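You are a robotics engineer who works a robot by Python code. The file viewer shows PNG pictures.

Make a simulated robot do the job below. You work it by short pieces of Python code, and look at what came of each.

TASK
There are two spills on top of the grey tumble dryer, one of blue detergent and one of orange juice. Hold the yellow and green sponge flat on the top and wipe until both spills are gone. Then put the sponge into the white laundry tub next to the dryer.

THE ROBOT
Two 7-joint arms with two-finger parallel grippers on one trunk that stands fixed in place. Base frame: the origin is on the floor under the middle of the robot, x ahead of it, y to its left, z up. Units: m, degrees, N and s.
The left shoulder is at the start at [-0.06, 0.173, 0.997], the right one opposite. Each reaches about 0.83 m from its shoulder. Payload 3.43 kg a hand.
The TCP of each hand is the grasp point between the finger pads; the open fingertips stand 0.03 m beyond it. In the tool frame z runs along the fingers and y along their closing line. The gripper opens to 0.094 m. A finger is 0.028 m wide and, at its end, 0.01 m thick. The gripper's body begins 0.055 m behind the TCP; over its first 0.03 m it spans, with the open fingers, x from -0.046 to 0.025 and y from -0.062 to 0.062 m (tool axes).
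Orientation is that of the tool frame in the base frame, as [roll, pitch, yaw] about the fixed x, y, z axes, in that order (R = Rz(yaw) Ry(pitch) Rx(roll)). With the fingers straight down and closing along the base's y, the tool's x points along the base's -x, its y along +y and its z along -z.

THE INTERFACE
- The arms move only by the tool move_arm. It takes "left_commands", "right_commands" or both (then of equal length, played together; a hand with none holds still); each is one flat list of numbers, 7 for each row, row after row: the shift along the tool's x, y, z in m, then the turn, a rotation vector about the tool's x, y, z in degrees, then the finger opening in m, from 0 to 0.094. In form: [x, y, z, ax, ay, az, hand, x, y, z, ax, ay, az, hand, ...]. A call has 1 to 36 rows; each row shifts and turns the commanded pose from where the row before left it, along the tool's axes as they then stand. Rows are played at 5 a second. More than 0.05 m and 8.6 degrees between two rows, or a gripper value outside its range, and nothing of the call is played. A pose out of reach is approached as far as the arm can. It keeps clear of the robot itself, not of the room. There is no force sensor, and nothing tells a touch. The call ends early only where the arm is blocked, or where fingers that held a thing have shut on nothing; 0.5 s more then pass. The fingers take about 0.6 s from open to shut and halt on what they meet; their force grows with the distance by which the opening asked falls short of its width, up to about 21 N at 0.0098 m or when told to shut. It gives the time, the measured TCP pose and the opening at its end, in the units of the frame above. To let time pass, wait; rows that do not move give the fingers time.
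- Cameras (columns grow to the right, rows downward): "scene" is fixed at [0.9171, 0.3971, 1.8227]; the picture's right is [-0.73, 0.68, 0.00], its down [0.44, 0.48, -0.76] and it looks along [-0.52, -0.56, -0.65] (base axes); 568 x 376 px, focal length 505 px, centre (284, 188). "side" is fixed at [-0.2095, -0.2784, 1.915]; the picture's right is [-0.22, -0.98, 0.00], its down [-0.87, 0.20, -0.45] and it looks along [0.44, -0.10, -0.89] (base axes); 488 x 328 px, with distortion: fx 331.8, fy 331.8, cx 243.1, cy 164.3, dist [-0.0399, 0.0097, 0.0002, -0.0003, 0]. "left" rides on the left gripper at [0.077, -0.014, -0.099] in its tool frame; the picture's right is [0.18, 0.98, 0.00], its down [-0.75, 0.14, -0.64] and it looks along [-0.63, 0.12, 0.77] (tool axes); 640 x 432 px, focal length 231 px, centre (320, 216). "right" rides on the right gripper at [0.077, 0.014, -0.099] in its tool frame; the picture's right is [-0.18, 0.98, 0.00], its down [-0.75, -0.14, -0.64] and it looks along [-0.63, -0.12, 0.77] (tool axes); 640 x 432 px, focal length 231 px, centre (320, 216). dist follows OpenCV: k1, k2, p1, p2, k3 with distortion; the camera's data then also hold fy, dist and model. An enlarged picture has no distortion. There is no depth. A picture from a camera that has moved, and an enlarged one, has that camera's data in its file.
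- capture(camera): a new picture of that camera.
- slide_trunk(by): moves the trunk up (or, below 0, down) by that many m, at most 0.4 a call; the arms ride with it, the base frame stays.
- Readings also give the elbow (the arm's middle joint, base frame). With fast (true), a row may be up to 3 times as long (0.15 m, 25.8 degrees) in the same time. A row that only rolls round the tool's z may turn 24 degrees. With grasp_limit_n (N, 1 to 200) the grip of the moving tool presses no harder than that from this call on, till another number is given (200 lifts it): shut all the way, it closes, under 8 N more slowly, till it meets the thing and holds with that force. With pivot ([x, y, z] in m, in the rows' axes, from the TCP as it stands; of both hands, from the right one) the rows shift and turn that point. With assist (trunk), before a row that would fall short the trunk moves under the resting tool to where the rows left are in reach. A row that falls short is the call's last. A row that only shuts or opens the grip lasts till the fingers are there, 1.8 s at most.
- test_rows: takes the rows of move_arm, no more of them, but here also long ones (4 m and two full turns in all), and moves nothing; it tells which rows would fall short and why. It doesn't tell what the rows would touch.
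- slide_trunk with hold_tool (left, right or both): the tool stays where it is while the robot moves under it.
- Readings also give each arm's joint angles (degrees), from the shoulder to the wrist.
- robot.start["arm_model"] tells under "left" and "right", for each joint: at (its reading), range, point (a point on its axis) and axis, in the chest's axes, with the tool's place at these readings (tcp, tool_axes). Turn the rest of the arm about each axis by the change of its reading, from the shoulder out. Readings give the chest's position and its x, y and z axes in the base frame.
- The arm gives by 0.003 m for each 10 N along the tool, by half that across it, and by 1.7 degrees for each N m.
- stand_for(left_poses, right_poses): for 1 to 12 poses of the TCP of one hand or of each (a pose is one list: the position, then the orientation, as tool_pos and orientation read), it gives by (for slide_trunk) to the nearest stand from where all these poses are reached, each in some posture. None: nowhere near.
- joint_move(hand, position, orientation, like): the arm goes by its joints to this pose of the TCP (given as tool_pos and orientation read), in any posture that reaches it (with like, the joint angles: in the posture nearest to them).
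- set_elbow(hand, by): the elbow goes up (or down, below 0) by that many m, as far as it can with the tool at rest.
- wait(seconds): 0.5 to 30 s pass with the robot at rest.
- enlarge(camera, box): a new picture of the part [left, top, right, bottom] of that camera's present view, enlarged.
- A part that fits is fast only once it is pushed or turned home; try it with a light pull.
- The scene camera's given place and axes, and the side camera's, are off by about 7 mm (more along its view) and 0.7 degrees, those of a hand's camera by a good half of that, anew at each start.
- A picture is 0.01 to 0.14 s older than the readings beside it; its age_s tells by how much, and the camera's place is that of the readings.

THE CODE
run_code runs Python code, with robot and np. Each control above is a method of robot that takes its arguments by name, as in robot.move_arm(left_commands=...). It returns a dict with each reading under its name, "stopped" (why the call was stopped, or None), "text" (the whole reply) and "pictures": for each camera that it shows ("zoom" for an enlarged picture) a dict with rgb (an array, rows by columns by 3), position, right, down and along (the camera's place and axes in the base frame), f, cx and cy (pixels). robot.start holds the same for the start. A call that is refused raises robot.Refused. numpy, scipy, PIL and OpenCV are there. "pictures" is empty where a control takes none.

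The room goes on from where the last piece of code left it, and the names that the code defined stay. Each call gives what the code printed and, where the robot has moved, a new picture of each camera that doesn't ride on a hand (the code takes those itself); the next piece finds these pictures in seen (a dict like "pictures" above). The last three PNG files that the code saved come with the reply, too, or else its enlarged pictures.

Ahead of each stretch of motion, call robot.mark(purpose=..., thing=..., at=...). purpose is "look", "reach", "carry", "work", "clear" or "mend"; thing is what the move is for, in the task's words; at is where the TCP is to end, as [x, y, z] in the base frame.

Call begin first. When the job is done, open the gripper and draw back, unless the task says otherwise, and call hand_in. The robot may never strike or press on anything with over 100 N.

Request:
begin()

```text
The code runs in /workdir/runs/start0.
time: 0.0
left_tool_pos: [0.2937, -0.0448, 1.1234]
left_orientation: [180.0, 0.0, 180.0]
left_width: 0.094
left_joint angles: [-49.5, 21.5, -2.0, 76.2, -19.0, 91.4, 47.1]
left_elbow: [0.0818, 0.1643, 1.2867]
right_tool_pos: [0.2474, -0.3514, 1.1523]
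right_orientation: [-180.0, 0.0, -179.9]
right_width: 0.094
right_joint angles: [17.4, -10.8, 8.1, 84.9, -16.6, 93.5, -13.6]
right_elbow: [-0.0396, -0.2748, 1.3061]
trunk travel left (down, up): [-0.274, 0.062]
chest position: [-0.0902, 0.0001, 1.0007]
chest axes: [[0.989, 0.0002, -0.148], [-0.0002, 1.0, 0.0], [0.148, 0.0, 0.989]]
at 0 s; pictures: scene, side
```

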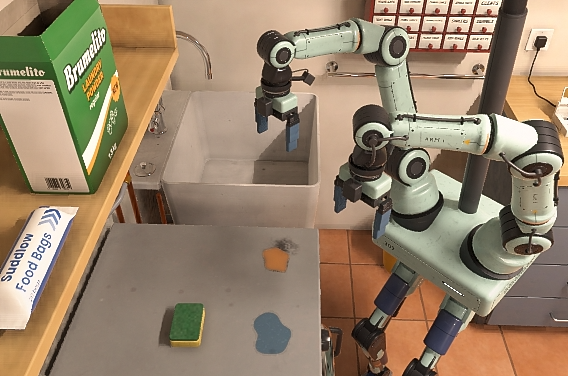

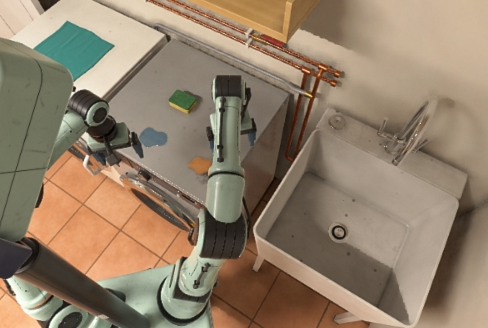

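```python
import numpy as np, cv2
from PIL import Image
S=robot.start
print(S.keys())
for k,p in S['pictures'].items():
    print(k,{a:(b if a!='rgb' else b.shape) for a,b in p.items()})
print(S['arm_model'])
def save(p,name,sc=1):
    im=Image.fromarray(p['rgb'])
    if sc!=1: im=im.resize((int(im.width*sc),int(im.height*sc)),Image.LANCZOS)
    im.save(name)
L0=robot.capture(camera='left')['pictures']['left']
R0=robot.capture(camera='right')['pictures']['right']
save(L0,'l.png',2);save(R0,'r.png',2)
save(S['pictures']['scene'],'s.png',2.5)
```

```text
dict_keys(['stopped', 'text', 'time', 'left_tool_pos', 'left_orientation', 'left_width', 'left_joint angles', 'left_elbow', 'right_tool_pos', 'right_orientation', 'right_width', 'right_joint angles', 'right_elbow', 'trunk travel left (down, up)', 'chest position', 'chest axes', 'pictures', 'arm_model'])
scene {'position': array([0.9171, 0.3971, 1.8227]), 'right': array([-0.7334,  0.6798,  0.    ]), 'down': array([ 0.4426,  0.4774, -0.759 ]), 'along': array([-0.516 , -0.5566, -0.651 ]), 'f': 504.8, 'cx': 284.0, 'cy': 188.0, 'age_s': 0.038, 'rgb': (376, 568, 3)}
right {'position': array([ 0.1688, -0.3385,  1.2495]), 'right': array([ 1.842e-01,  9.829e-01, -6.000e-04]), 'down': array([ 0.7529, -0.1406,  0.6428]), 'along': array([ 0.6318, -0.1189, -0.766 ]), 'f': 231.3, 'cx': 320.0, 'cy': 216.0, 'age_s': 0.021, 'rgb': (432, 640, 3)}
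left {'position': array([ 0.2171, -0.058 ,  1.2236]), 'right': array([-0.184 ,  0.9829, -0.0011]), 'down': array([0.7531, 0.1418, 0.6424]), 'along': array([ 0.6316,  0.1175, -0.7663]), 'f': 231.3, 'cx': 320.0, 'cy': 216.0, 'age_s': 0.047, 'rgb': (432, 640, 3)}
side {'position': array([-0.2095, -0.2784,  1.915 ]), 'right': array([-0.2211, -0.9753,  0.    ]), 'down': array([-0.8687,  0.1969, -0.4546]), 'along': array([ 0.4434, -0.1005, -0.8907]), 'f': 331.8, 'cx': 243.1, 'cy': 164.3, 'fy': 331.8, 'dist': array([-0.0399,  0.0097,  0.0002, -0.0003,  0.    ]), 'model': 'radial', 'age_s': 0.045, 'rgb': (328, 488, 3)}
{'left': {'at': [-49.49, 21.47, -2.02, 76.21, -19.03, 91.4, 47.12], 'range': [[-129.0, 129.0], [-84.0, 118.0], [-147.0, 147.0], [2.0, 147.0], [-164.0, 164.0], [-115.0, 115.0], [-172.0, 172.0]], 'point': [[0.03, 0.1192, -0.1485], [0.03, 0.1734, 0.0], [0.053, 0.179, 0.0938], [0.129, 0.1648, 0.3087], [0.1956, 0.1035, 0.355], [0.3311, -0.0447, 0.3804], [0.3415, -0.0447, 0.3111]], 'axis': [[0.0, 0.3429, 0.9394], [0.7603, 0.6102, -0.2227], [-0.2377, -0.0577, -0.9696], [0.7386, 0.6376, -0.219], [-0.6693, 0.7323, -0.1253], [0.7245, 0.6807, 0.1084], [-0.1483, 0.0004, 0.989]], 'slides': [False, False, False, False, False, False, False], 'tcp': [0.3615, -0.0447, 0.1776], 'tool_axes': [[-0.989, -0.0003, -0.1483], [-0.0003, 1.0, -0.0004], [0.1483, -0.0004, -0.989]]}, 'right': {'at': [17.39, -10.84, 8.1, 84.93, -16.62, 93.5, -13.61], 'range': [[-129.0, 129.0], [-84.0, 118.0], [-147.0, 147.0], [2.0, 147.0], [-164.0, 164.0], [-115.0, 115.0], [-172.0, 172.0]], 'point': [[0.03, -0.1192, -0.1485], [0.03, -0.1734, 0.0], [0.0126, -0.2009, 0.0911], [0.0066, -0.2725, 0.308], [0.0877, -0.3042, 0.3603], [0.28, -0.3517, 0.4016], [0.2904, -0.3517, 0.3324]], 'axis': [[0.0, 0.3429, -0.9394],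 [0.2989, 0.8964, 0.3272], [-0.1795, -0.284, 0.9419], [0.1638, 0.9354, 0.3133], [0.9504, -0.2348, 0.2041], [0.2326, 0.9719, 0.0349], [0.1482, 0.0001, -0.989]], 'slides': [False, False, False, False, False, False, False], 'tcp': [0.3104, -0.3517, 0.1989], 'tool_axes': [[-0.989, -0.0001, -0.1482], [-0.0001, 1.0, 0.0], [0.1482, 0.0001, -0.989]]}}
at 0 s; pictures: l.png, r.png, s.png
```

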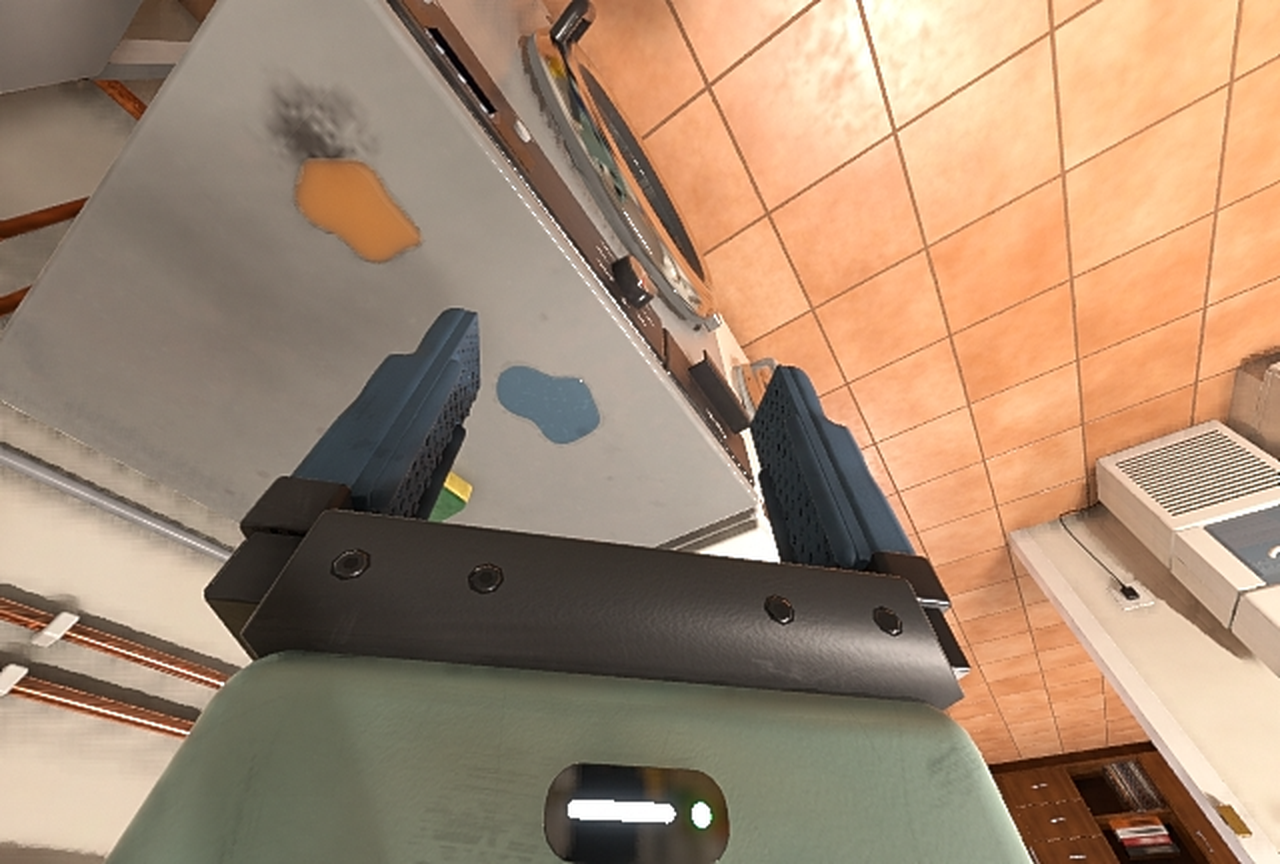

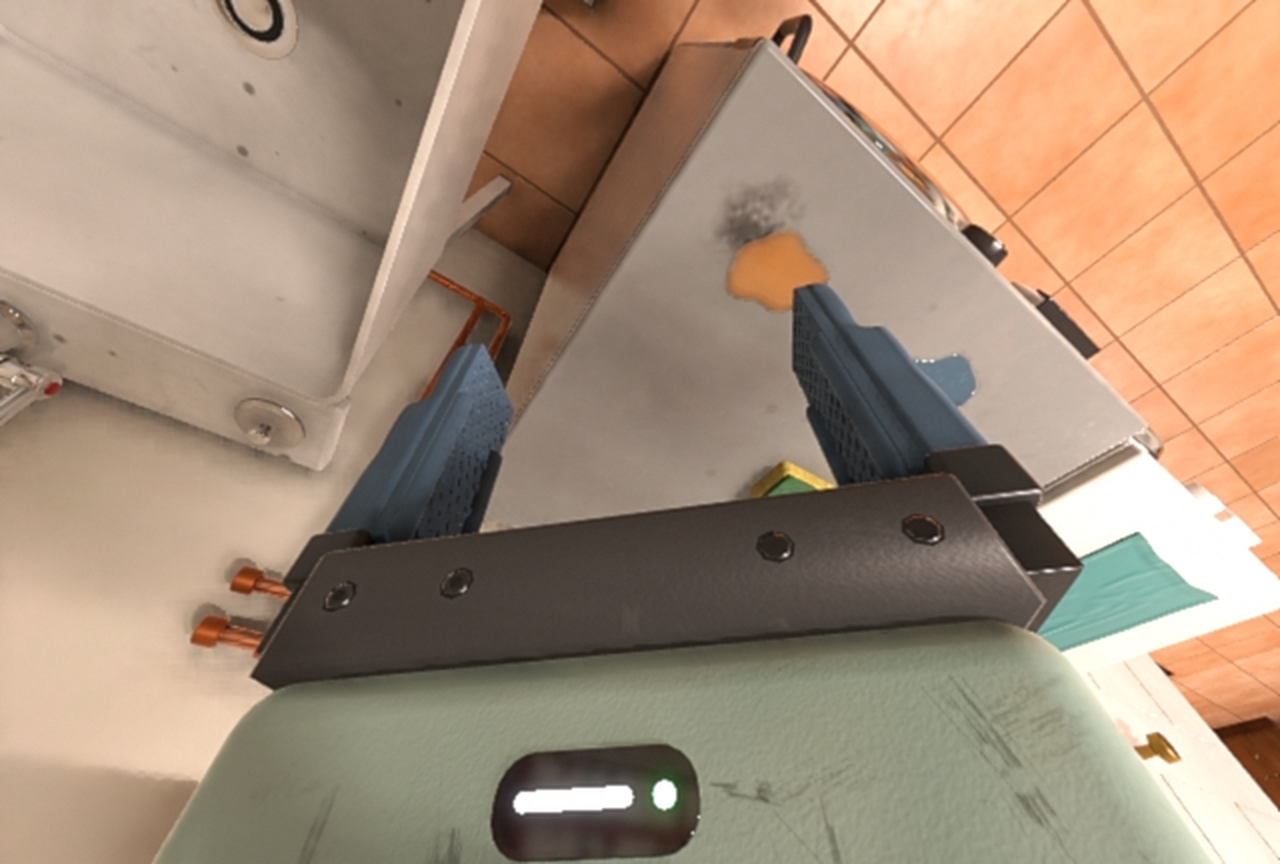

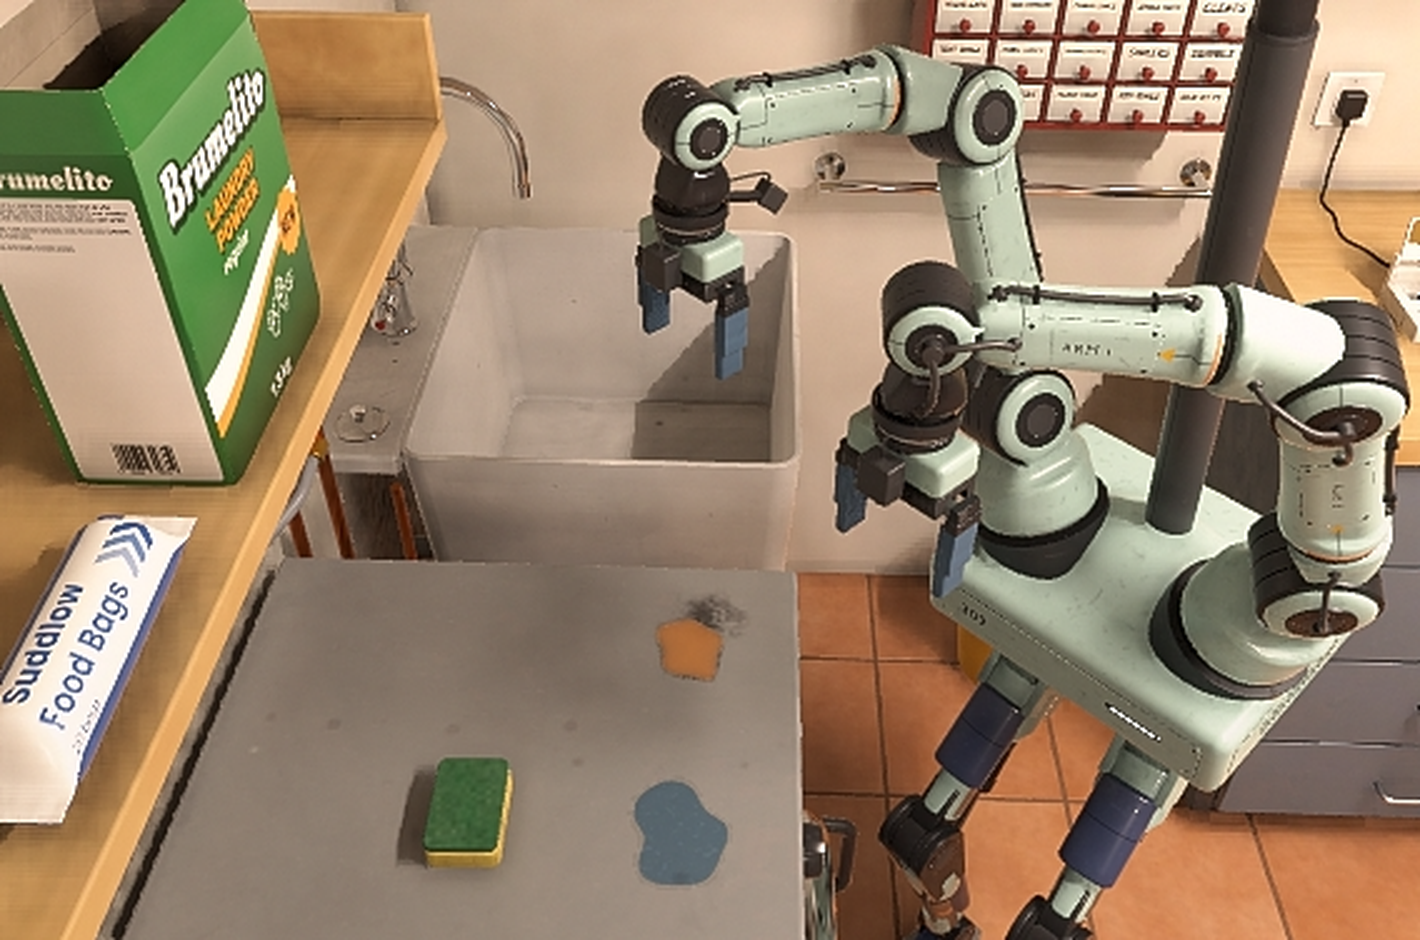

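```python
def enl(cam,box,name):
    p=robot.enlarge(camera=cam,box=box)['pictures']['zoom']
    save(p,name); print(name,{a:(b if a!='rgb' else b.shape) for a,b in p.items()})
    return p
Zs=enl('scene',[150,285,230,365],'a.png')
Zd=enl('side',[155,75,210,130],'b.png')
Zs2=enl('scene',[220,220,340,365],'c.png')
```

```text
a.png {'position': array([0.9171, 0.3971, 1.8227]), 'right': array([-0.7334,  0.6798,  0.    ]), 'down': array([ 0.4426,  0.4774, -0.759 ]), 'along': array([-0.516 , -0.5566, -0.651 ]), 'f': 2372.7, 'cx': 725.8, 'cy': -455.9, 'age_s': 0.038, 'rgb': (376, 568, 3)}
b.png {'position': array([-0.2095, -0.2784,  1.915 ]), 'right': array([-0.2211, -0.9753,  0.    ]), 'down': array([-0.8687,  0.1969, -0.4546]), 'along': array([ 0.4434, -0.1005, -0.8907]), 'f': 1956.3, 'cx': 602.7, 'cy': 529.6, 'age_s': 0.045, 'rgb': (327, 488, 3)}
c.png {'position': array([0.9171, 0.3971, 1.8227]), 'right': array([-0.7334,  0.6798,  0.    ]), 'down': array([ 0.4426,  0.4774, -0.759 ]), 'along': array([-0.516 , -0.5566, -0.651 ]), 'f': 1309.1, 'cx': 294.4, 'cy': -83.0, 'age_s': 0.038, 'rgb': (376, 568, 3)}
at 0 s; pictures: a.png, b.png, c.png
```

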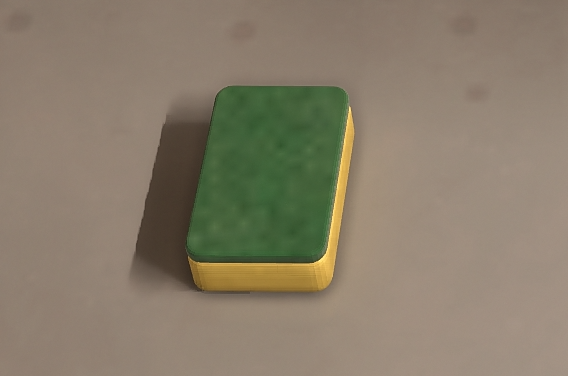

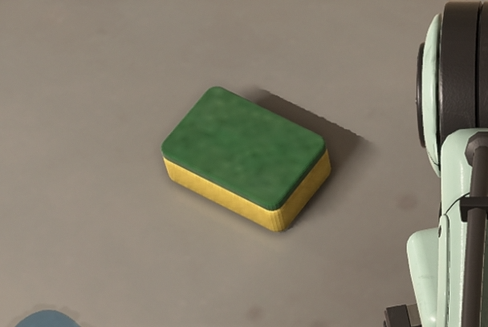

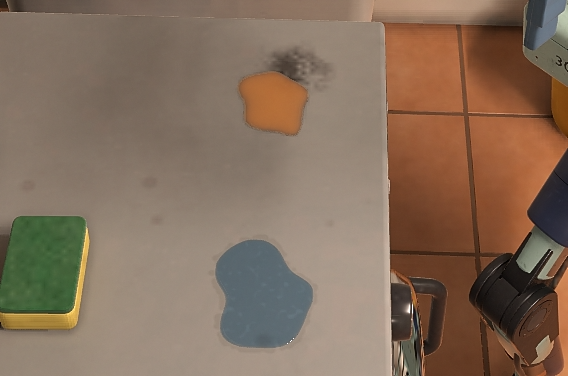

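```python
def ray(p,u,v):
    if 'dist' in p and p.get('dist') is not None:
        K=np.array([[p['f'],0,p['cx']],[0,p.get('fy',p['f']),p['cy']],[0,0,1]])
        x,y=cv2.undistortPoints(np.array([[[u,v]]],float),K,np.array(p['dist']))[0,0]
    else:
        x=(u-p['cx'])/p['f'];y=(v-p['cy'])/p['f']
    d=np.array(p['along'])+x*np.array(p['right'])+y*np.array(p['down'])
    return np.array(p['position']),d/np.linalg.norm(d)
def tri(*obs):
    A=np.zeros((3,3));b=np.zeros(3);rs=[]
    for p,u,v in obs:
        o,d=ray(p,u,v);M=np.eye(3)-np.outer(d,d);A+=M;b+=M@o;rs.append((o,M))
    X=np.linalg.solve(A,b)
    return X,[round(float(np.linalg.norm(M@(X-o))),4) for o,M in rs]
def onz(p,u,v,z):
    o,d=ray(p,u,v);return o+d*(z-o[2])/d[2]
def proj(p,X):
    X=np.atleast_2d(X)-np.array(p['position'])
    x=X@np.array(p['right']);y=X@np.array(p['down']);z=X@np.array(p['along'])
    x=x/z;y=y/z
    if p.get('dist') is not None:
        k1,k2,p1,p2,k3=p['dist'];r2=x*x+y*y;s=1+k1*r2+k2*r2**2+k3*r2**3
        x,y=x*s+2*p1*x*y+p2*(r2+2*x*x),y*s+p1*(r2+2*y*y)+2*p2*x*y
    return np.stack([x*p['f']+p['cx'],y*p['f']+p['cy']],-1)
np.set_printoptions(precision=4,suppress=True)
C=[]
for a,b in [((184,254),(214,83)),((218,85),(329,138)),((351,87),(275,204)),((325,257),(158,147))]:
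    X,r=tri((Zs,*a),(Zd,*b));print(X,r);C.append(X)
C=np.array(C);print(C.mean(0),[np.linalg.norm(C[i]-C[(i+1)%4]) for i in range(4)])
def mask(p,kind):
    hsv=cv2.cvtColor(p['rgb'],cv2.COLOR_RGB2HSV).astype(int)
    h,s,v=hsv[...,0],hsv[...,1],hsv[...,2]
    if kind=='blue': return (h>90)&(h<115)&(s>40)
    if kind=='orange': return (h>9)&(h<19)&(s>120)
def blob(p,kind,u,v):
    m=mask(p,kind).astype(np.uint8)
    n,l,st,c=cv2.connectedComponentsWithStats(m)
    i=l[int(v),int(u)];return c[i],st[i],l==i
Zd2=enl('side',[125,110,235,190],'b.png')
Zl=enl('left',[120,30,330,240],'a.png')
Zr=enl('right',[330,60,500,260],'c.png')
```

```text
[ 0.687  -0.2134  0.884 ] [0.0022, 0.0022]
[ 0.624  -0.281   0.8843] [0.0024, 0.0024]
[ 0.5783 -0.2377  0.8843] [0.0034, 0.0034]
[ 0.6415 -0.1698  0.8839] [0.003, 0.003]
[ 0.6327 -0.2255  0.8841] [np.float64(0.092380476580331), np.float64(0.06301476537351991), np.float64(0.09280916153861857), np.float64(0.06298464870259378)]
b.png {'position': array([-0.2095, -0.2784,  1.915 ]), 'right': array([-0.2211, -0.9753,  0.    ]), 'down': array([-0.8687,  0.1969, -0.4546]), 'along': array([ 0.4434, -0.1005, -0.8907]), 'f': 1350.3, 'cx': 502.1, 'cy': 222.2, 'age_s': 0.045, 'rgb': (327, 488, 3)}
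a.png {'position': array([ 0.2171, -0.058 ,  1.2236]), 'right': array([-0.184 ,  0.9829, -0.0011]), 'down': array([0.7531, 0.1418, 0.6424]), 'along': array([ 0.6316,  0.1175, -0.7663]), 'f': 475.9, 'cx': 515.4, 'cy': 382.6, 'age_s': 0.047, 'rgb': (432, 640, 3)}
c.png {'position': array([ 0.1688, -0.3385,  1.2495]), 'right': array([ 0.1842,  0.9829, -0.0006]), 'down': array([ 0.7529, -0.1406,  0.6428]), 'along': array([ 0.6318, -0.1189, -0.766 ]), 'f': 499.7, 'cx': 114.8, 'cy': 337.0, 'age_s': 0.021, 'rgb': (432, 640, 3)}
at 0 s; pictures: b.png, a.png, c.png
```

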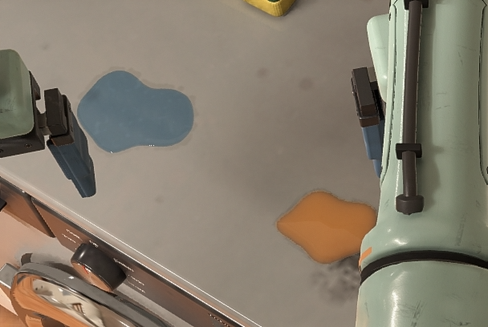

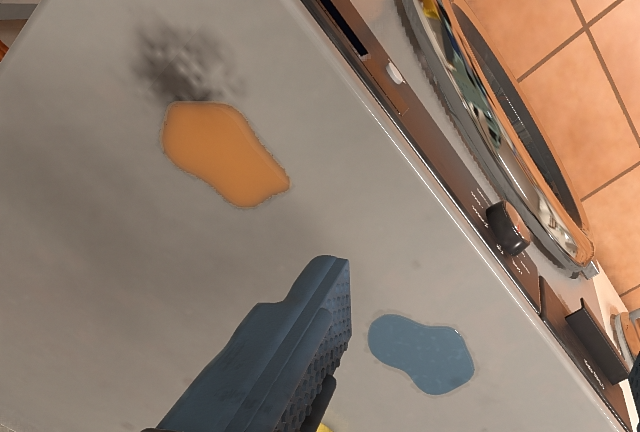

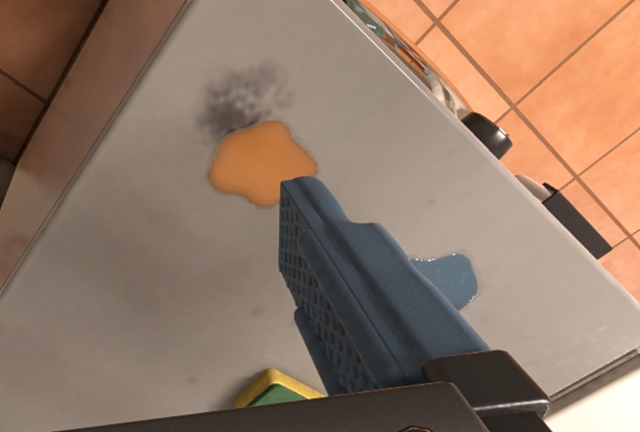

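```python
bs=blob(Zs2,'blue',262,295);bd=blob(Zd2,'blue',135,112);bl=blob(Zl,'blue',425,355)
print(bs[:2],bd[:2],bl[:2])
print(tri((Zs2,*bs[0]),(Zd2,*bd[0]),(Zl,*bl[0])))
print(tri((Zs2,*bs[0]),(Zd2,*bd[0])),tri((Zs2,*bs[0]),(Zl,*bl[0])))
# orange tip
print('tip',tri((Zs2,298,134),(Zd2,277,224),(Zl,289,186),(Zr,318,170)))
print(tri((Zl,289,186),(Zr,318,170)),tri((Zs2,298,134),(Zd2,277,224)))
print('dot',tri((Zl,417,263),(Zr,432,202)),tri((Zl,417,263),(Zr,432,202),(Zs2,330,223)))
print('dot2',tri((Zs2,149,182),(Zd2,306,85),(Zr,256,312)))
def plan(p,z,x0=0.2,x1=0.95,y0=-0.65,y1=0.25,res=0.0015):
    xs=np.arange(x1,x0,-res);ys=np.arange(y1,y0,-res)
    X,Y=np.meshgrid(xs,ys,indexing='ij')
    P=np.stack([X,Y,np.full_like(X,z)],-1).reshape(-1,3)
    uv=proj(p,P).reshape(*X.shape,2).astype(np.float32)
    return cv2.remap(p['rgb'],uv[...,0],uv[...,1],cv2.INTER_LINEAR)
ims=[plan(p,0.852) for p in (S['pictures']['scene'],S['pictures']['side'],L0,R0)]
Image.fromarray(np.vstack([np.hstack(ims[:2]),np.hstack(ims[2:])])).save('p.png')
save(S['pictures']['side'],'d.png',3)
```

```text
(array([260.5355, 294.896 ]), array([ 218,  242,   92,  103, 6721], dtype=int32)) (array([132.9122, 113.0066]), array([  79,   72,  112,   79, 6103], dtype=int32)) (array([421.7531, 352.7579]), array([ 369,  316,  104,   78, 5229], dtype=int32))
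(array([ 0.5046, -0.0931,  0.8507]), [0.0025, 0.0022, 0.0041])
(array([ 0.5052, -0.0907,  0.8513]), [0.0007, 0.0007]) (array([ 0.5041, -0.0947,  0.8485]), [0.003, 0.003])
tip (array([ 0.3605, -0.2033,  0.8489]), [0.004, 0.0027, 0.0051, 0.0054])
(array([ 0.3595, -0.2048,  0.8501]), [0.005, 0.005]) (array([ 0.3613, -0.2015,  0.8497]), [0.003, 0.003])
dot (array([ 0.4061, -0.1064,  0.8491]), [0.0044, 0.0044]) (array([ 0.4073, -0.1058,  0.847 ]), [0.0045, 0.0044, 0.0005])
dot2 (array([ 0.4993, -0.2528,  0.8464]), [0.0008, 0.004, 0.0036])
at 0 s; pictures: p.png, d.png
```

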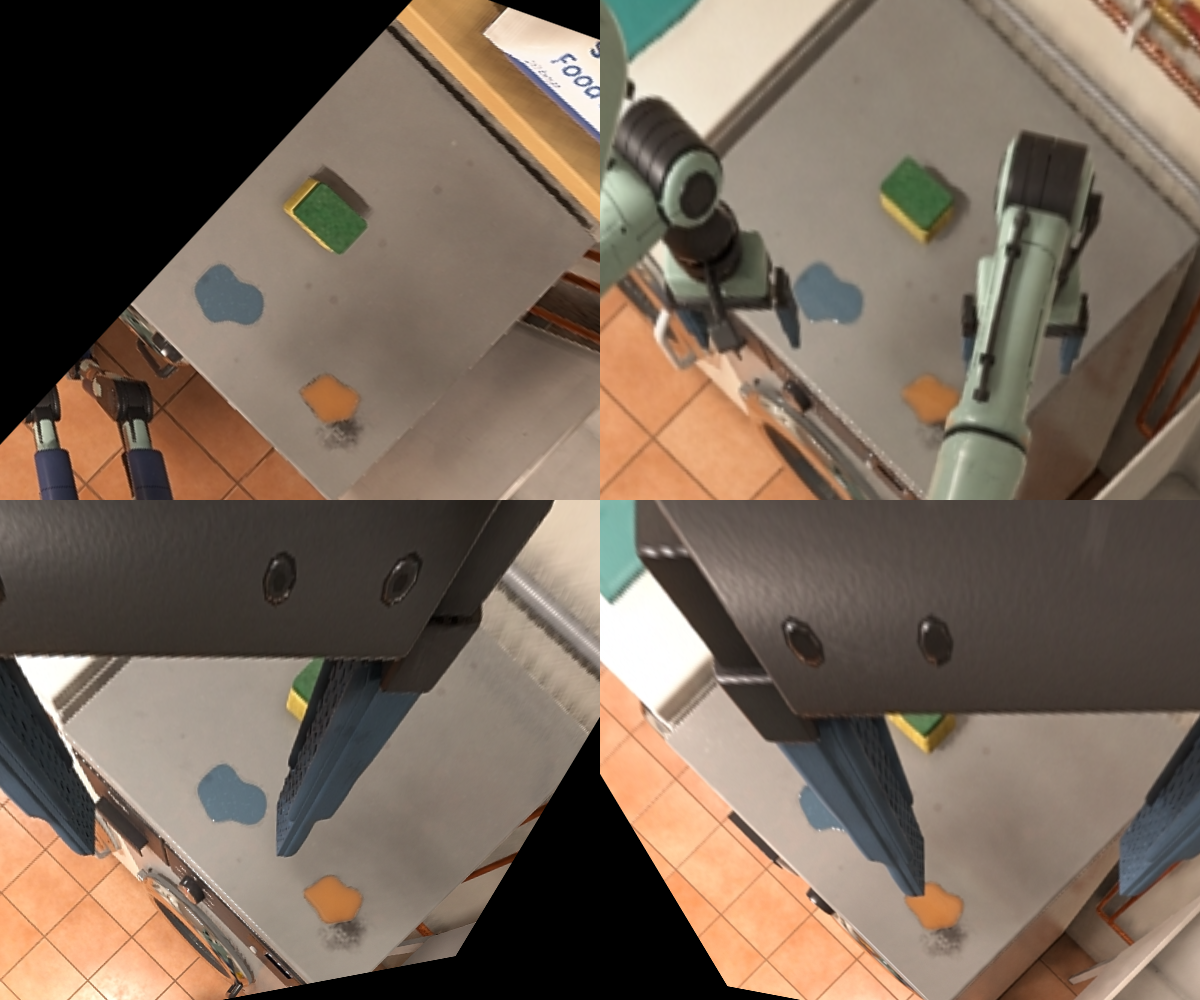

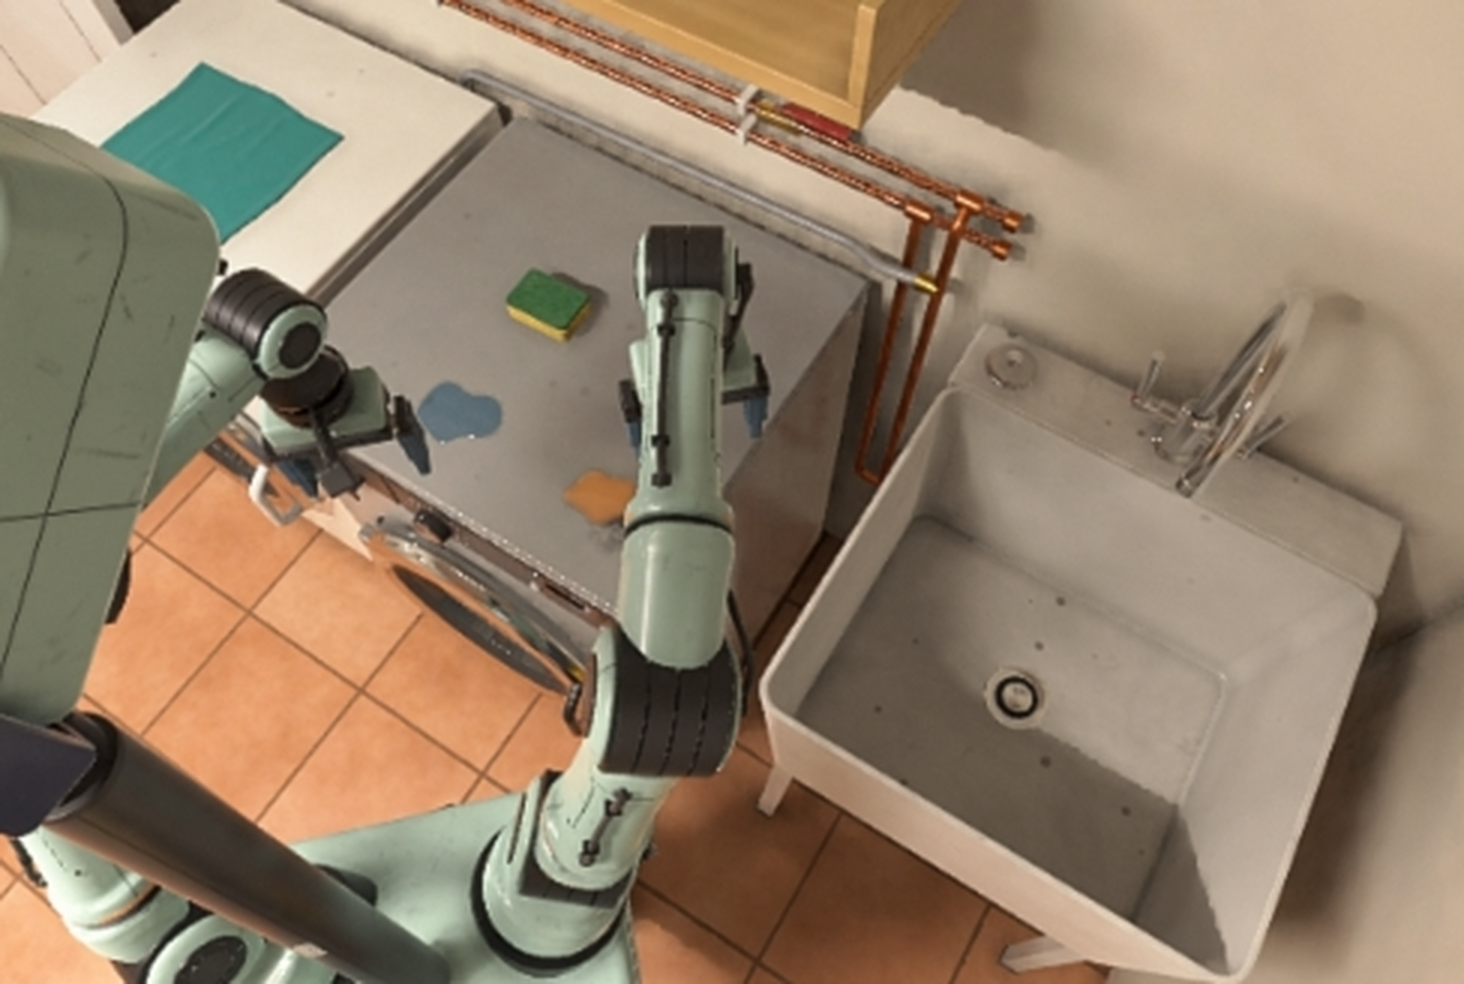

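```python
sc=S['pictures']['scene'];sd=S['pictures']['side']
T=[]
for a,b in [((403,455),(950,385)),((798,465),(757,700)),((795,232),(1245,990)),((478,230),(1382,598))]:
    X,r=tri((sc,a[0]/2.5,a[1]/2.5),(sd,b[0]/3,b[1]/3));print('rim',X,r);T.append(X)
print('bottom corner',tri((sc,520/2.5,402/2.5),(sd,1225/3,675/3)))
print('drain',tri((sd,1015/3,697/3),(R0,256/2,12/2)))
print('spot',tri((sd,1060/3,601/3),(R0,242/2,151/2)),tri((sd,1038/3,646/3),(R0,249/2,88/2)))
print('shelf',tri((sc,442/2.5,122/2.5),(sd,862/3,103/3)),tri((sc,430/2.5,14/2.5),(sd,872/3,5/3)))
print('dryer corners',[onz(sc,u/2.5,v/2.5,0.85) for u,v in [(796,573),(283,560),(803,930)]],[onz(sd,u/3,v/3,.85) for u,v in [(520,118),(868,280)]],onz(R0,767/2,40/2,.85),onz(R0,1143/2,430/2,.85))
# sponge thickness: near face in the scene zoom
top=onz(Zs,255,255.5,0.884)
for h in (0.028,0.030,0.032,0.034,0.036): print(h,proj(Zs,top-[0,0,h]))
for nm,p,k,u,v in [('b',Zs2,'blue',262,295),('b',Zl,'blue',425,355),('b',Zd2,'blue',135,112),('o',Zs2,'orange',272,100),('o',Zl,'orange',220,150)]:
    m=blob(p,k,u,v)[2]
    cn=cv2.findContours(m.astype(np.uint8),cv2.RETR_EXTERNAL,cv2.CHAIN_APPROX_NONE)[0][0][:,0]
    P=np.array([onz(p,a,b,0.85) for a,b in cn])[:,:2]
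    a=np.radians(47.2);e1=np.array([np.cos(a),np.sin(a)]);e2=np.array([np.sin(a),-np.cos(a)])
    print(nm,P.mean(0),(P@e1).min(),(P@e1).max(),(P@e2).min(),(P@e2).max())
d=(C[0]-C[1]+C[3]-C[2]);print(np.degrees(np.arctan2(d[1],d[0])))
d=(C[0]-C[3]+C[1]-C[2]);print(np.degrees(np.arctan2(d[1],d[0])))
```

```text
rim [ 0.4022 -0.7012  0.8575] [0.0033, 0.0033]
rim [ 0.0657 -0.3702  0.8522] [0.0019, 0.0019]
rim [-0.3222 -0.7597  0.8522] [0.0073, 0.0073]
rim [ 0.0182 -1.1031  0.8447] [0.0059, 0.0059]
bottom corner (array([ 0.024 , -1.0433,  0.5522]), [0.0112, 0.0112])
drain (array([ 0.0652, -0.7457,  0.5682]), [0.0004, 0.0004])
spot (array([ 0.1798, -0.8527,  0.5763]), [0.0024, 0.0024]) (array([ 0.1243, -0.7986,  0.5748]), [0.0017, 0.0017])
shelf (array([ 0.3908, -0.5207,  1.3429]), [0.007, 0.007]) (array([ 0.3878, -0.5171,  1.4368]), [0.0056, 0.0056])
dryer corners [array([ 0.1942, -0.2459,  0.85  ]), array([ 0.5911, -0.641 ,  0.85  ]), array([0.4885, 0.0485, 0.85  ])] [array([ 1.0061, -0.232 ,  0.85  ]), array([ 0.5945, -0.653 ,  0.85  ])] [ 0.1823 -0.2562  0.85  ] [0.5991 0.155  0.85  ]
0.028 [[262.9161 290.0456]]
0.03 [[263.4701 292.4638]]
0.032 [[264.0228 294.8762]]
0.034 [[264.5742 297.2828]]
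0.036 [[265.1243 299.6837]]
b [ 0.506  -0.0896] 0.22225493727799178 0.3227309018470938 0.39023189013935633 0.46907222412753224
b [ 0.5048 -0.0978] 0.21964492582438763 0.32382765277722936 0.39429844809491177 0.4748488955000751
b [ 0.5052 -0.0933] 0.22311099377896032 0.3266242196061416 0.3906824095833467 0.4715896944085523
o [ 0.3502 -0.2447] 0.019179487463988166 0.09922631461392413 0.39113728615201304 0.45760799704351784
o [ 0.3499 -0.2509] 0.01508074739475982 0.09675914859109863 0.39374653410499605 0.4621266090841799
47.027690867244786
-43.65919458299245
at 0 s; pictures: none, as the robot has not moved
```

```python
from scipy.spatial.transform import Rotation as Rot
def Rm(o): return Rot.from_euler('xyz',o,degrees=True)
def down(yaw): return [180,0,((180+yaw+180)%360)-180]
poses=[[0.633,-0.227,0.889]+down(47),[0.633,-0.227,0.96]+down(47),[0.55,-0.05,0.889]+down(47),[0.32,-0.28,0.889]+down(47)]
for ps in (poses[:1],poses[:2],poses[2:3],poses[3:],poses,[[0.1,-0.62,0.62]+down(0)],[[0.1,-0.62,0.62]+down(-45)],poses+[[0.1,-0.62,0.62]+down(-45)]):
    r=robot.stand_for(right_poses=ps);print(r['text'])
print(r.keys())
print(robot.stand_for(left_poses=poses[:2])['text'])
```

```text
by: None
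by: None
by: None
by: 0.0
by: None
by: -0.1
by: -0.1
by: None
dict_keys(['stopped', 'text', 'by', 'pictures'])
by: None
at 0 s; pictures: scene, side
```

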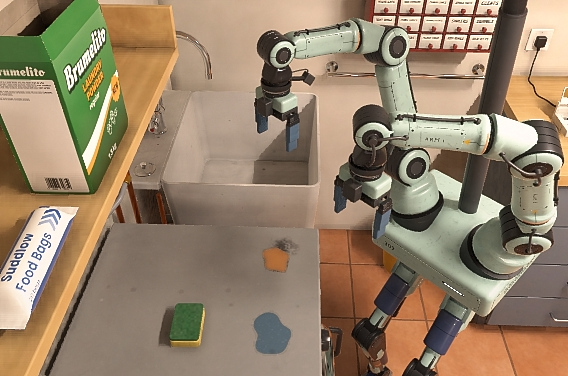

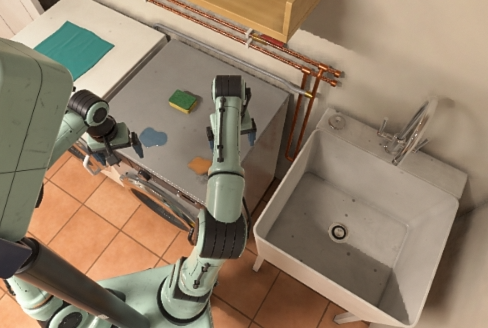

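```python
AM=S['arm_model']
def fk(hand,q,chest=None,allpts=False):
    m=AM[hand];P=np.array(m['point']);A=np.array(m['axis']);dq=np.radians(np.array(q)-m['at'])
    R=np.eye(3);t=np.zeros(3);pts=[]
    for i in range(7):
        pts.append(R@P[i]+t)
        Ri=Rot.from_rotvec(A[i]/np.linalg.norm(A[i])*dq[i]).as_matrix()
        t=R@(P[i]-Ri@P[i])+t;R=R@Ri
    p=R@np.array(m['tcp'])+t;Rt=R@np.array(m['tool_axes']).T
    st=chest or S
    Rc=np.array(st['chest axes']).T;pc=np.array(st['chest position'])
    if allpts: return np.array([Rc@x+pc for x in pts+[p]])
    return Rc@p+pc,Rc@Rt
print(fk('right',S['right_joint angles']))
pts=fk('right',S['right_joint angles'],allpts=True);print(pts,np.linalg.norm(np.diff(pts,axis=0),axis=1))
q=list(S['right_joint angles'])
for e in (2,10,20,30,40,50):
    q[3]=e;pts=fk('right',q,allpts=True);print(e,np.linalg.norm(pts[5]-pts[1]))
def ori(yaw,tilt,side=0):
    R=Rot.from_euler('z',yaw,degrees=True)*Rm([180,0,180])*Rot.from_euler('x',side,degrees=True)*Rot.from_euler('y',-tilt,degrees=True)
    return R
def eul(R): return [float(x) for x in R.as_euler('xyz',degrees=True)]
print(ori(47,30).as_matrix())
for hand in ('right','left'):
  for t in (-45,-30,15,20,25,30,35,40,45,50,60):
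    print(hand,t,robot.stand_for(**{hand+'_poses':[[0.633,-0.227,0.885]+eul(ori(47,t))]})['by'])
```

```text
(array([ 0.2465, -0.3516,  1.1514]), array([[-1.0001, -0.    ,  0.0001],
       [-0.    ,  1.    ,  0.0006],
       [-0.0001,  0.0005, -1.0001]]))
[[-0.0825 -0.1191  0.8494]
 [-0.0605 -0.1733  0.9963]
 [-0.0642 -0.2008  1.0889]
 [-0.0378 -0.2725  1.3043]
 [ 0.0501 -0.3042  1.344 ]
 [ 0.2464 -0.3516  1.3563]
 [ 0.2465 -0.3516  1.2864]
 [ 0.2465 -0.3516  1.1514]] [0.1581 0.0967 0.2285 0.1016 0.2023 0.07   0.135 ]
2 0.6211318963070785
10 0.6238176583022909
20 0.62290757595526
30 0.6172642487410754
40 0.6069308342213491
50 0.5919863843480987
[[-0.5906 -0.7314  0.341 ]
 [-0.6334  0.682   0.3657]
 [-0.5     0.     -0.866 ]]
right -45 None
right -30 None
right 15 None
right 20 None
right 25 None
right 30 None
right 35 None
right 40 None
right 45 None
right 50 None
right 60 None
left -45 None
left -30 None
left 15 None
left 20 None
left 25 None
left 30 None
left 35 None
left 40 None
left 45 None
left 50 None
left 60 None
at 0 s; pictures: scene, side
```

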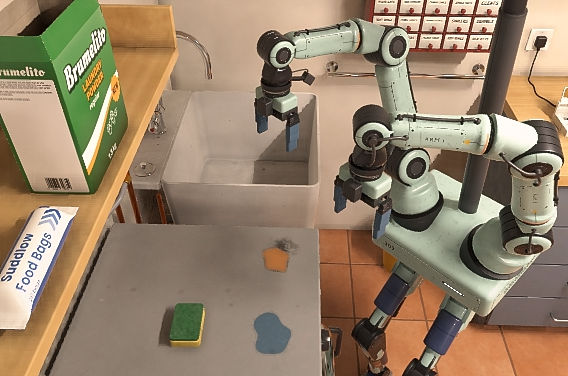

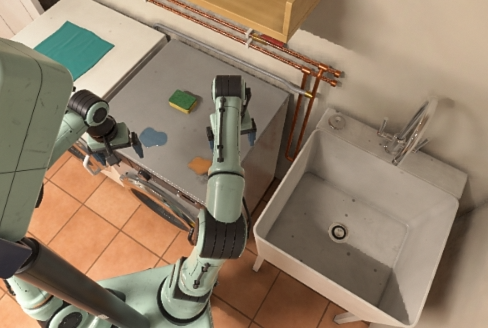

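```python
for x in (0.5,0.52,0.54,0.55,0.56,0.58,0.60):
    print(x,robot.stand_for(right_poses=[[x,-0.227,0.885]+eul(ori(47,0))])['by'],robot.stand_for(right_poses=[[x,-0.227,0.885]+eul(ori(0,0))])['by'])
for yaw in (0,-43,20):
  print(yaw,[(t,robot.stand_for(right_poses=[[0.633,-0.227,0.885]+eul(ori(yaw,t))])['by']) for t in (10,20,25,30,35,40,45,50,60)])
def rows_between(p0,R0_,p1,R1,w,n):
    rv=(R0_.inv()*R1).as_rotvec();out=[];R=R0_
    for i in range(n):
        out+=list(R.inv().apply((np.array(p1)-p0)/n))+list(np.degrees(rv)/n)+[w]
        R=R*Rot.from_rotvec(rv/n)
    return [float(x) for x in out]
p0=np.array(S['right_tool_pos']);Rr0=Rm(S['right_orientation'])
for t in (0,30,45,55):
    r=robot.test_rows(right_commands=rows_between(p0,Rr0,[0.633,-0.227,0.885],ori(47,t),0.094,20));print(t,r['text'])
```

```text
0.5 0.0 0.0
0.52 0.0 0.0
0.54 None None
0.55 None None
0.56 None None
0.58 None None
0.6 None None
0 [(10, None), (20, None), (25, None), (30, None), (35, 0.0), (40, 0.0), (45, 0.0), (50, 0.0), (60, 0.0)]
-43 [(10, None), (20, None), (25, None), (30, None), (35, None), (40, None), (45, 0.0), (50, 0.0), (60, 0.0)]
20 [(10, None), (20, None), (25, None), (30, None), (35, 0.0), (40, 0.0), (45, 0.0), (50, 0.0), (60, 0.0)]
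0 right hand would fall short: row 16, 17, 18, 19, 20 (row 16: the arm is stretched; short by 0.021 m and 2.0 degrees; no clear posture reaches the last pose from here; with assist the robot looks for a place from which the rows are in reach)
30 right hand would fall short: row 20 (row 20: the arm is stretched; short by 0.025 m and 3.0 degrees; the last pose is in reach with the trunk moved by 0.05 m; with assist the robot looks for a place from which the rows are in reach)
45 every row is in reach
55 every row is in reach
at 0 s; pictures: scene, side
```

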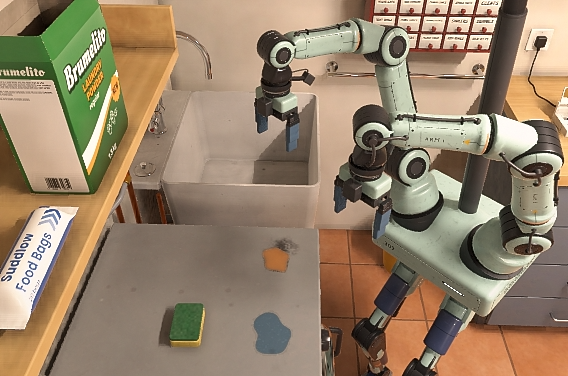

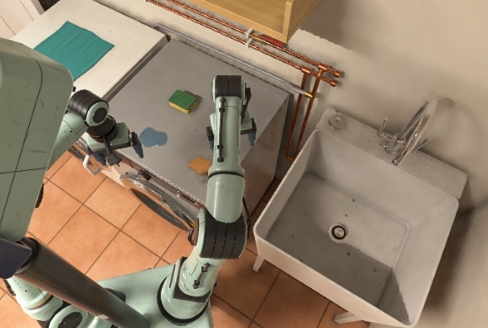

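```python
a=np.radians(47);E1=np.array([np.cos(a),np.sin(a),0]);E2=np.array([np.sin(a),-np.cos(a),0]);EZ=np.array([0,0,1.])
def EP(u,v,z): return u*E1+v*E2+z*EZ
def to_rows(p,R,poses):
    out=[]
    for p1,R1,w in poses:
        out+=list(R.inv().apply(p1-p))+list(np.degrees((R.inv()*R1).as_rotvec()))+[w]
        p,R=p1,R1
    return [float(x) for x in out]
def seg(p0,R0_,p1,R1,w,n,ease=True,w0=None):
    rv=(R0_.inv()*R1).as_rotvec();o=[]
    for i in range(1,n+1):
        s=i/n
        if ease: s=0.5-0.5*np.cos(np.pi*s)
        o.append((p0+(p1-p0)*s,R0_*Rot.from_rotvec(rv*s),w if w0 is None else w0+(w-w0)*s))
    return o
SP=np.array([0.632,-0.227,0.0]);print(SP@E1,SP@E2)
for t in (36,38,40,42,45):
    Rg=ori(47,t);G=SP-0.011*E1+0.888*EZ;pre=G-0.05*E1+0.06*EZ
    ps=seg(p0,Rr0,pre,Rg,.094,10,False)+seg(pre,Rg,G,Rg,.094,3,False)
    last=G
    for w in (G+0.015*EZ-0.01*E2,EP(0.34,0.453,0.89),EP(0.0,0.453,0.89),EP(0.0,0.41,0.89),EP(0.34,0.41,0.89)):
        ps+=seg(last,Rg,w,Rg,0.06,4,False);last=w
    print(t,robot.test_rows(right_commands=to_rows(p0,Rr0,ps))['text'], np.linalg.norm(G-0.205*Rg.apply([0,0,1])-[-0.0605,-0.1733,0.9963]))
```

```text
0.26500567329194735 0.6170291671575029
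36 every row is in reach 0.6238307216465205
38 every row is in reach 0.6207046391220936
40 every row is in reach 0.6177023087467094
42 every row is in reach 0.6148292273635011
45 every row is in reach 0.6107735914185266
at 0 s; pictures: scene, side
```

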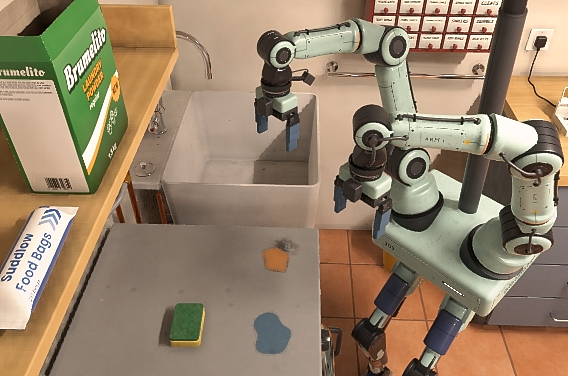

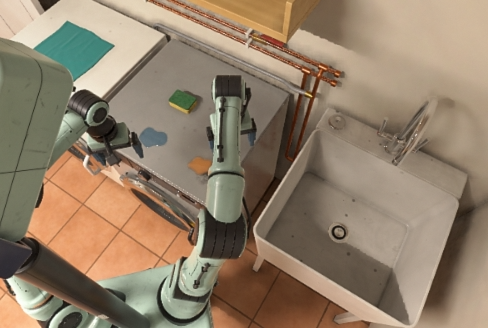

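```python
TILT=42
Rg=ori(47,TILT);G=SP-0.011*E1+0.888*EZ;pre=G-0.05*E1+0.06*EZ
cur={'p':p0.copy(),'R':Rr0}
def play(ps,**kw):
    global last_r
    r=robot.move_arm(right_commands=to_rows(cur['p'],cur['R'],ps),**kw)
    cur['p'],cur['R']=ps[-1][0].copy(),ps[-1][1]
    last_r=r
    print(r['text']);print('stopped',r['stopped'],'err',np.array(r['right_tool_pos'])-cur['p'],np.degrees((cur['R'].inv()*Rm(r['right_orientation'])).as_rotvec()))
    return r
def check(ps):
    rows=np.array(to_rows(cur['p'],cur['R'],ps)).reshape(-1,7)
    t=robot.test_rows(right_commands=[float(x) for x in rows.ravel()])['text']
    print(len(rows),np.linalg.norm(rows[:,:3],axis=1).max(),np.linalg.norm(rows[:,3:6],axis=1).max(),t)
    return 'every row' in t
ps=seg(cur['p'],cur['R'],pre,Rg,0.094,14)
if check(ps):
    robot.mark(purpose='reach',thing='yellow and green sponge',at=[float(x) for x in G])
    r=play(ps)
    R1=robot.capture(camera='right')['pictures']['right'];save(R1,'r.png',2)
    Zr1=enl('right',[220,100,420,260],'a.png')
    Zs3=enl('scene',[130,230,270,365],'b.png')
```

```text
14 0.045297116303770875 6.915295269299109 every row is in reach
time: 3.4
left_tool_pos: [0.2938, -0.0448, 1.1234]
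left_orientation: [180.0, 0.0, 180.0]
left_width: 0.094
left_joint angles: [-49.5, 21.5, -2.0, 76.2, -19.0, 91.4, 47.1]
left_elbow: [0.0818, 0.1643, 1.2867]
right_tool_pos: [0.5876, -0.2722, 0.9451]
right_orientation: [-180.0, 41.8, -133.2]
right_width: 0.094
right_joint angles: [20.1, 44.9, 17.3, 46.5, 8.8, 58.3, -69.5]
right_elbow: [0.2014, -0.3144, 1.1259]
right joints allow a turn about the tool's z of: [250.0, -110.0]
trunk travel left (down, up): [-0.274, 0.062]
chest position: [-0.0902, 0.0001, 1.0008]
chest axes: [[0.989, 0.0, -0.1481], [0.0, 1.0, 0.0], [0.1481, 0.0, 0.989]]
stopped None err [-0.0028 -0.0006 -0.0029] [0.1336 0.2    0.1489]
a.png {'position': array([ 0.4929, -0.353 ,  0.9675]), 'right': array([-0.6253,  0.7704,  0.1246]), 'down': array([ 0.1938, -0.0013,  0.9811]), 'along': array([ 0.756 ,  0.6376, -0.1484]), 'f': 624.6, 'cx': 320.0, 'cy': 313.2, 'age_s': 0.031, 'rgb': (432, 640, 3)}
b.png {'position': array([0.9171, 0.3971, 1.8227]), 'right': array([-0.7334,  0.6798,  0.    ]), 'down': array([ 0.4426,  0.4774, -0.759 ]), 'along': array([-0.516 , -0.5566, -0.651 ]), 'f': 1406.1, 'cx': 518.0, 'cy': -117.0, 'age_s': 0.014, 'rgb': (376, 568, 3)}
at 3 s; pictures: scene, side, r.png, a.png, b.png
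```

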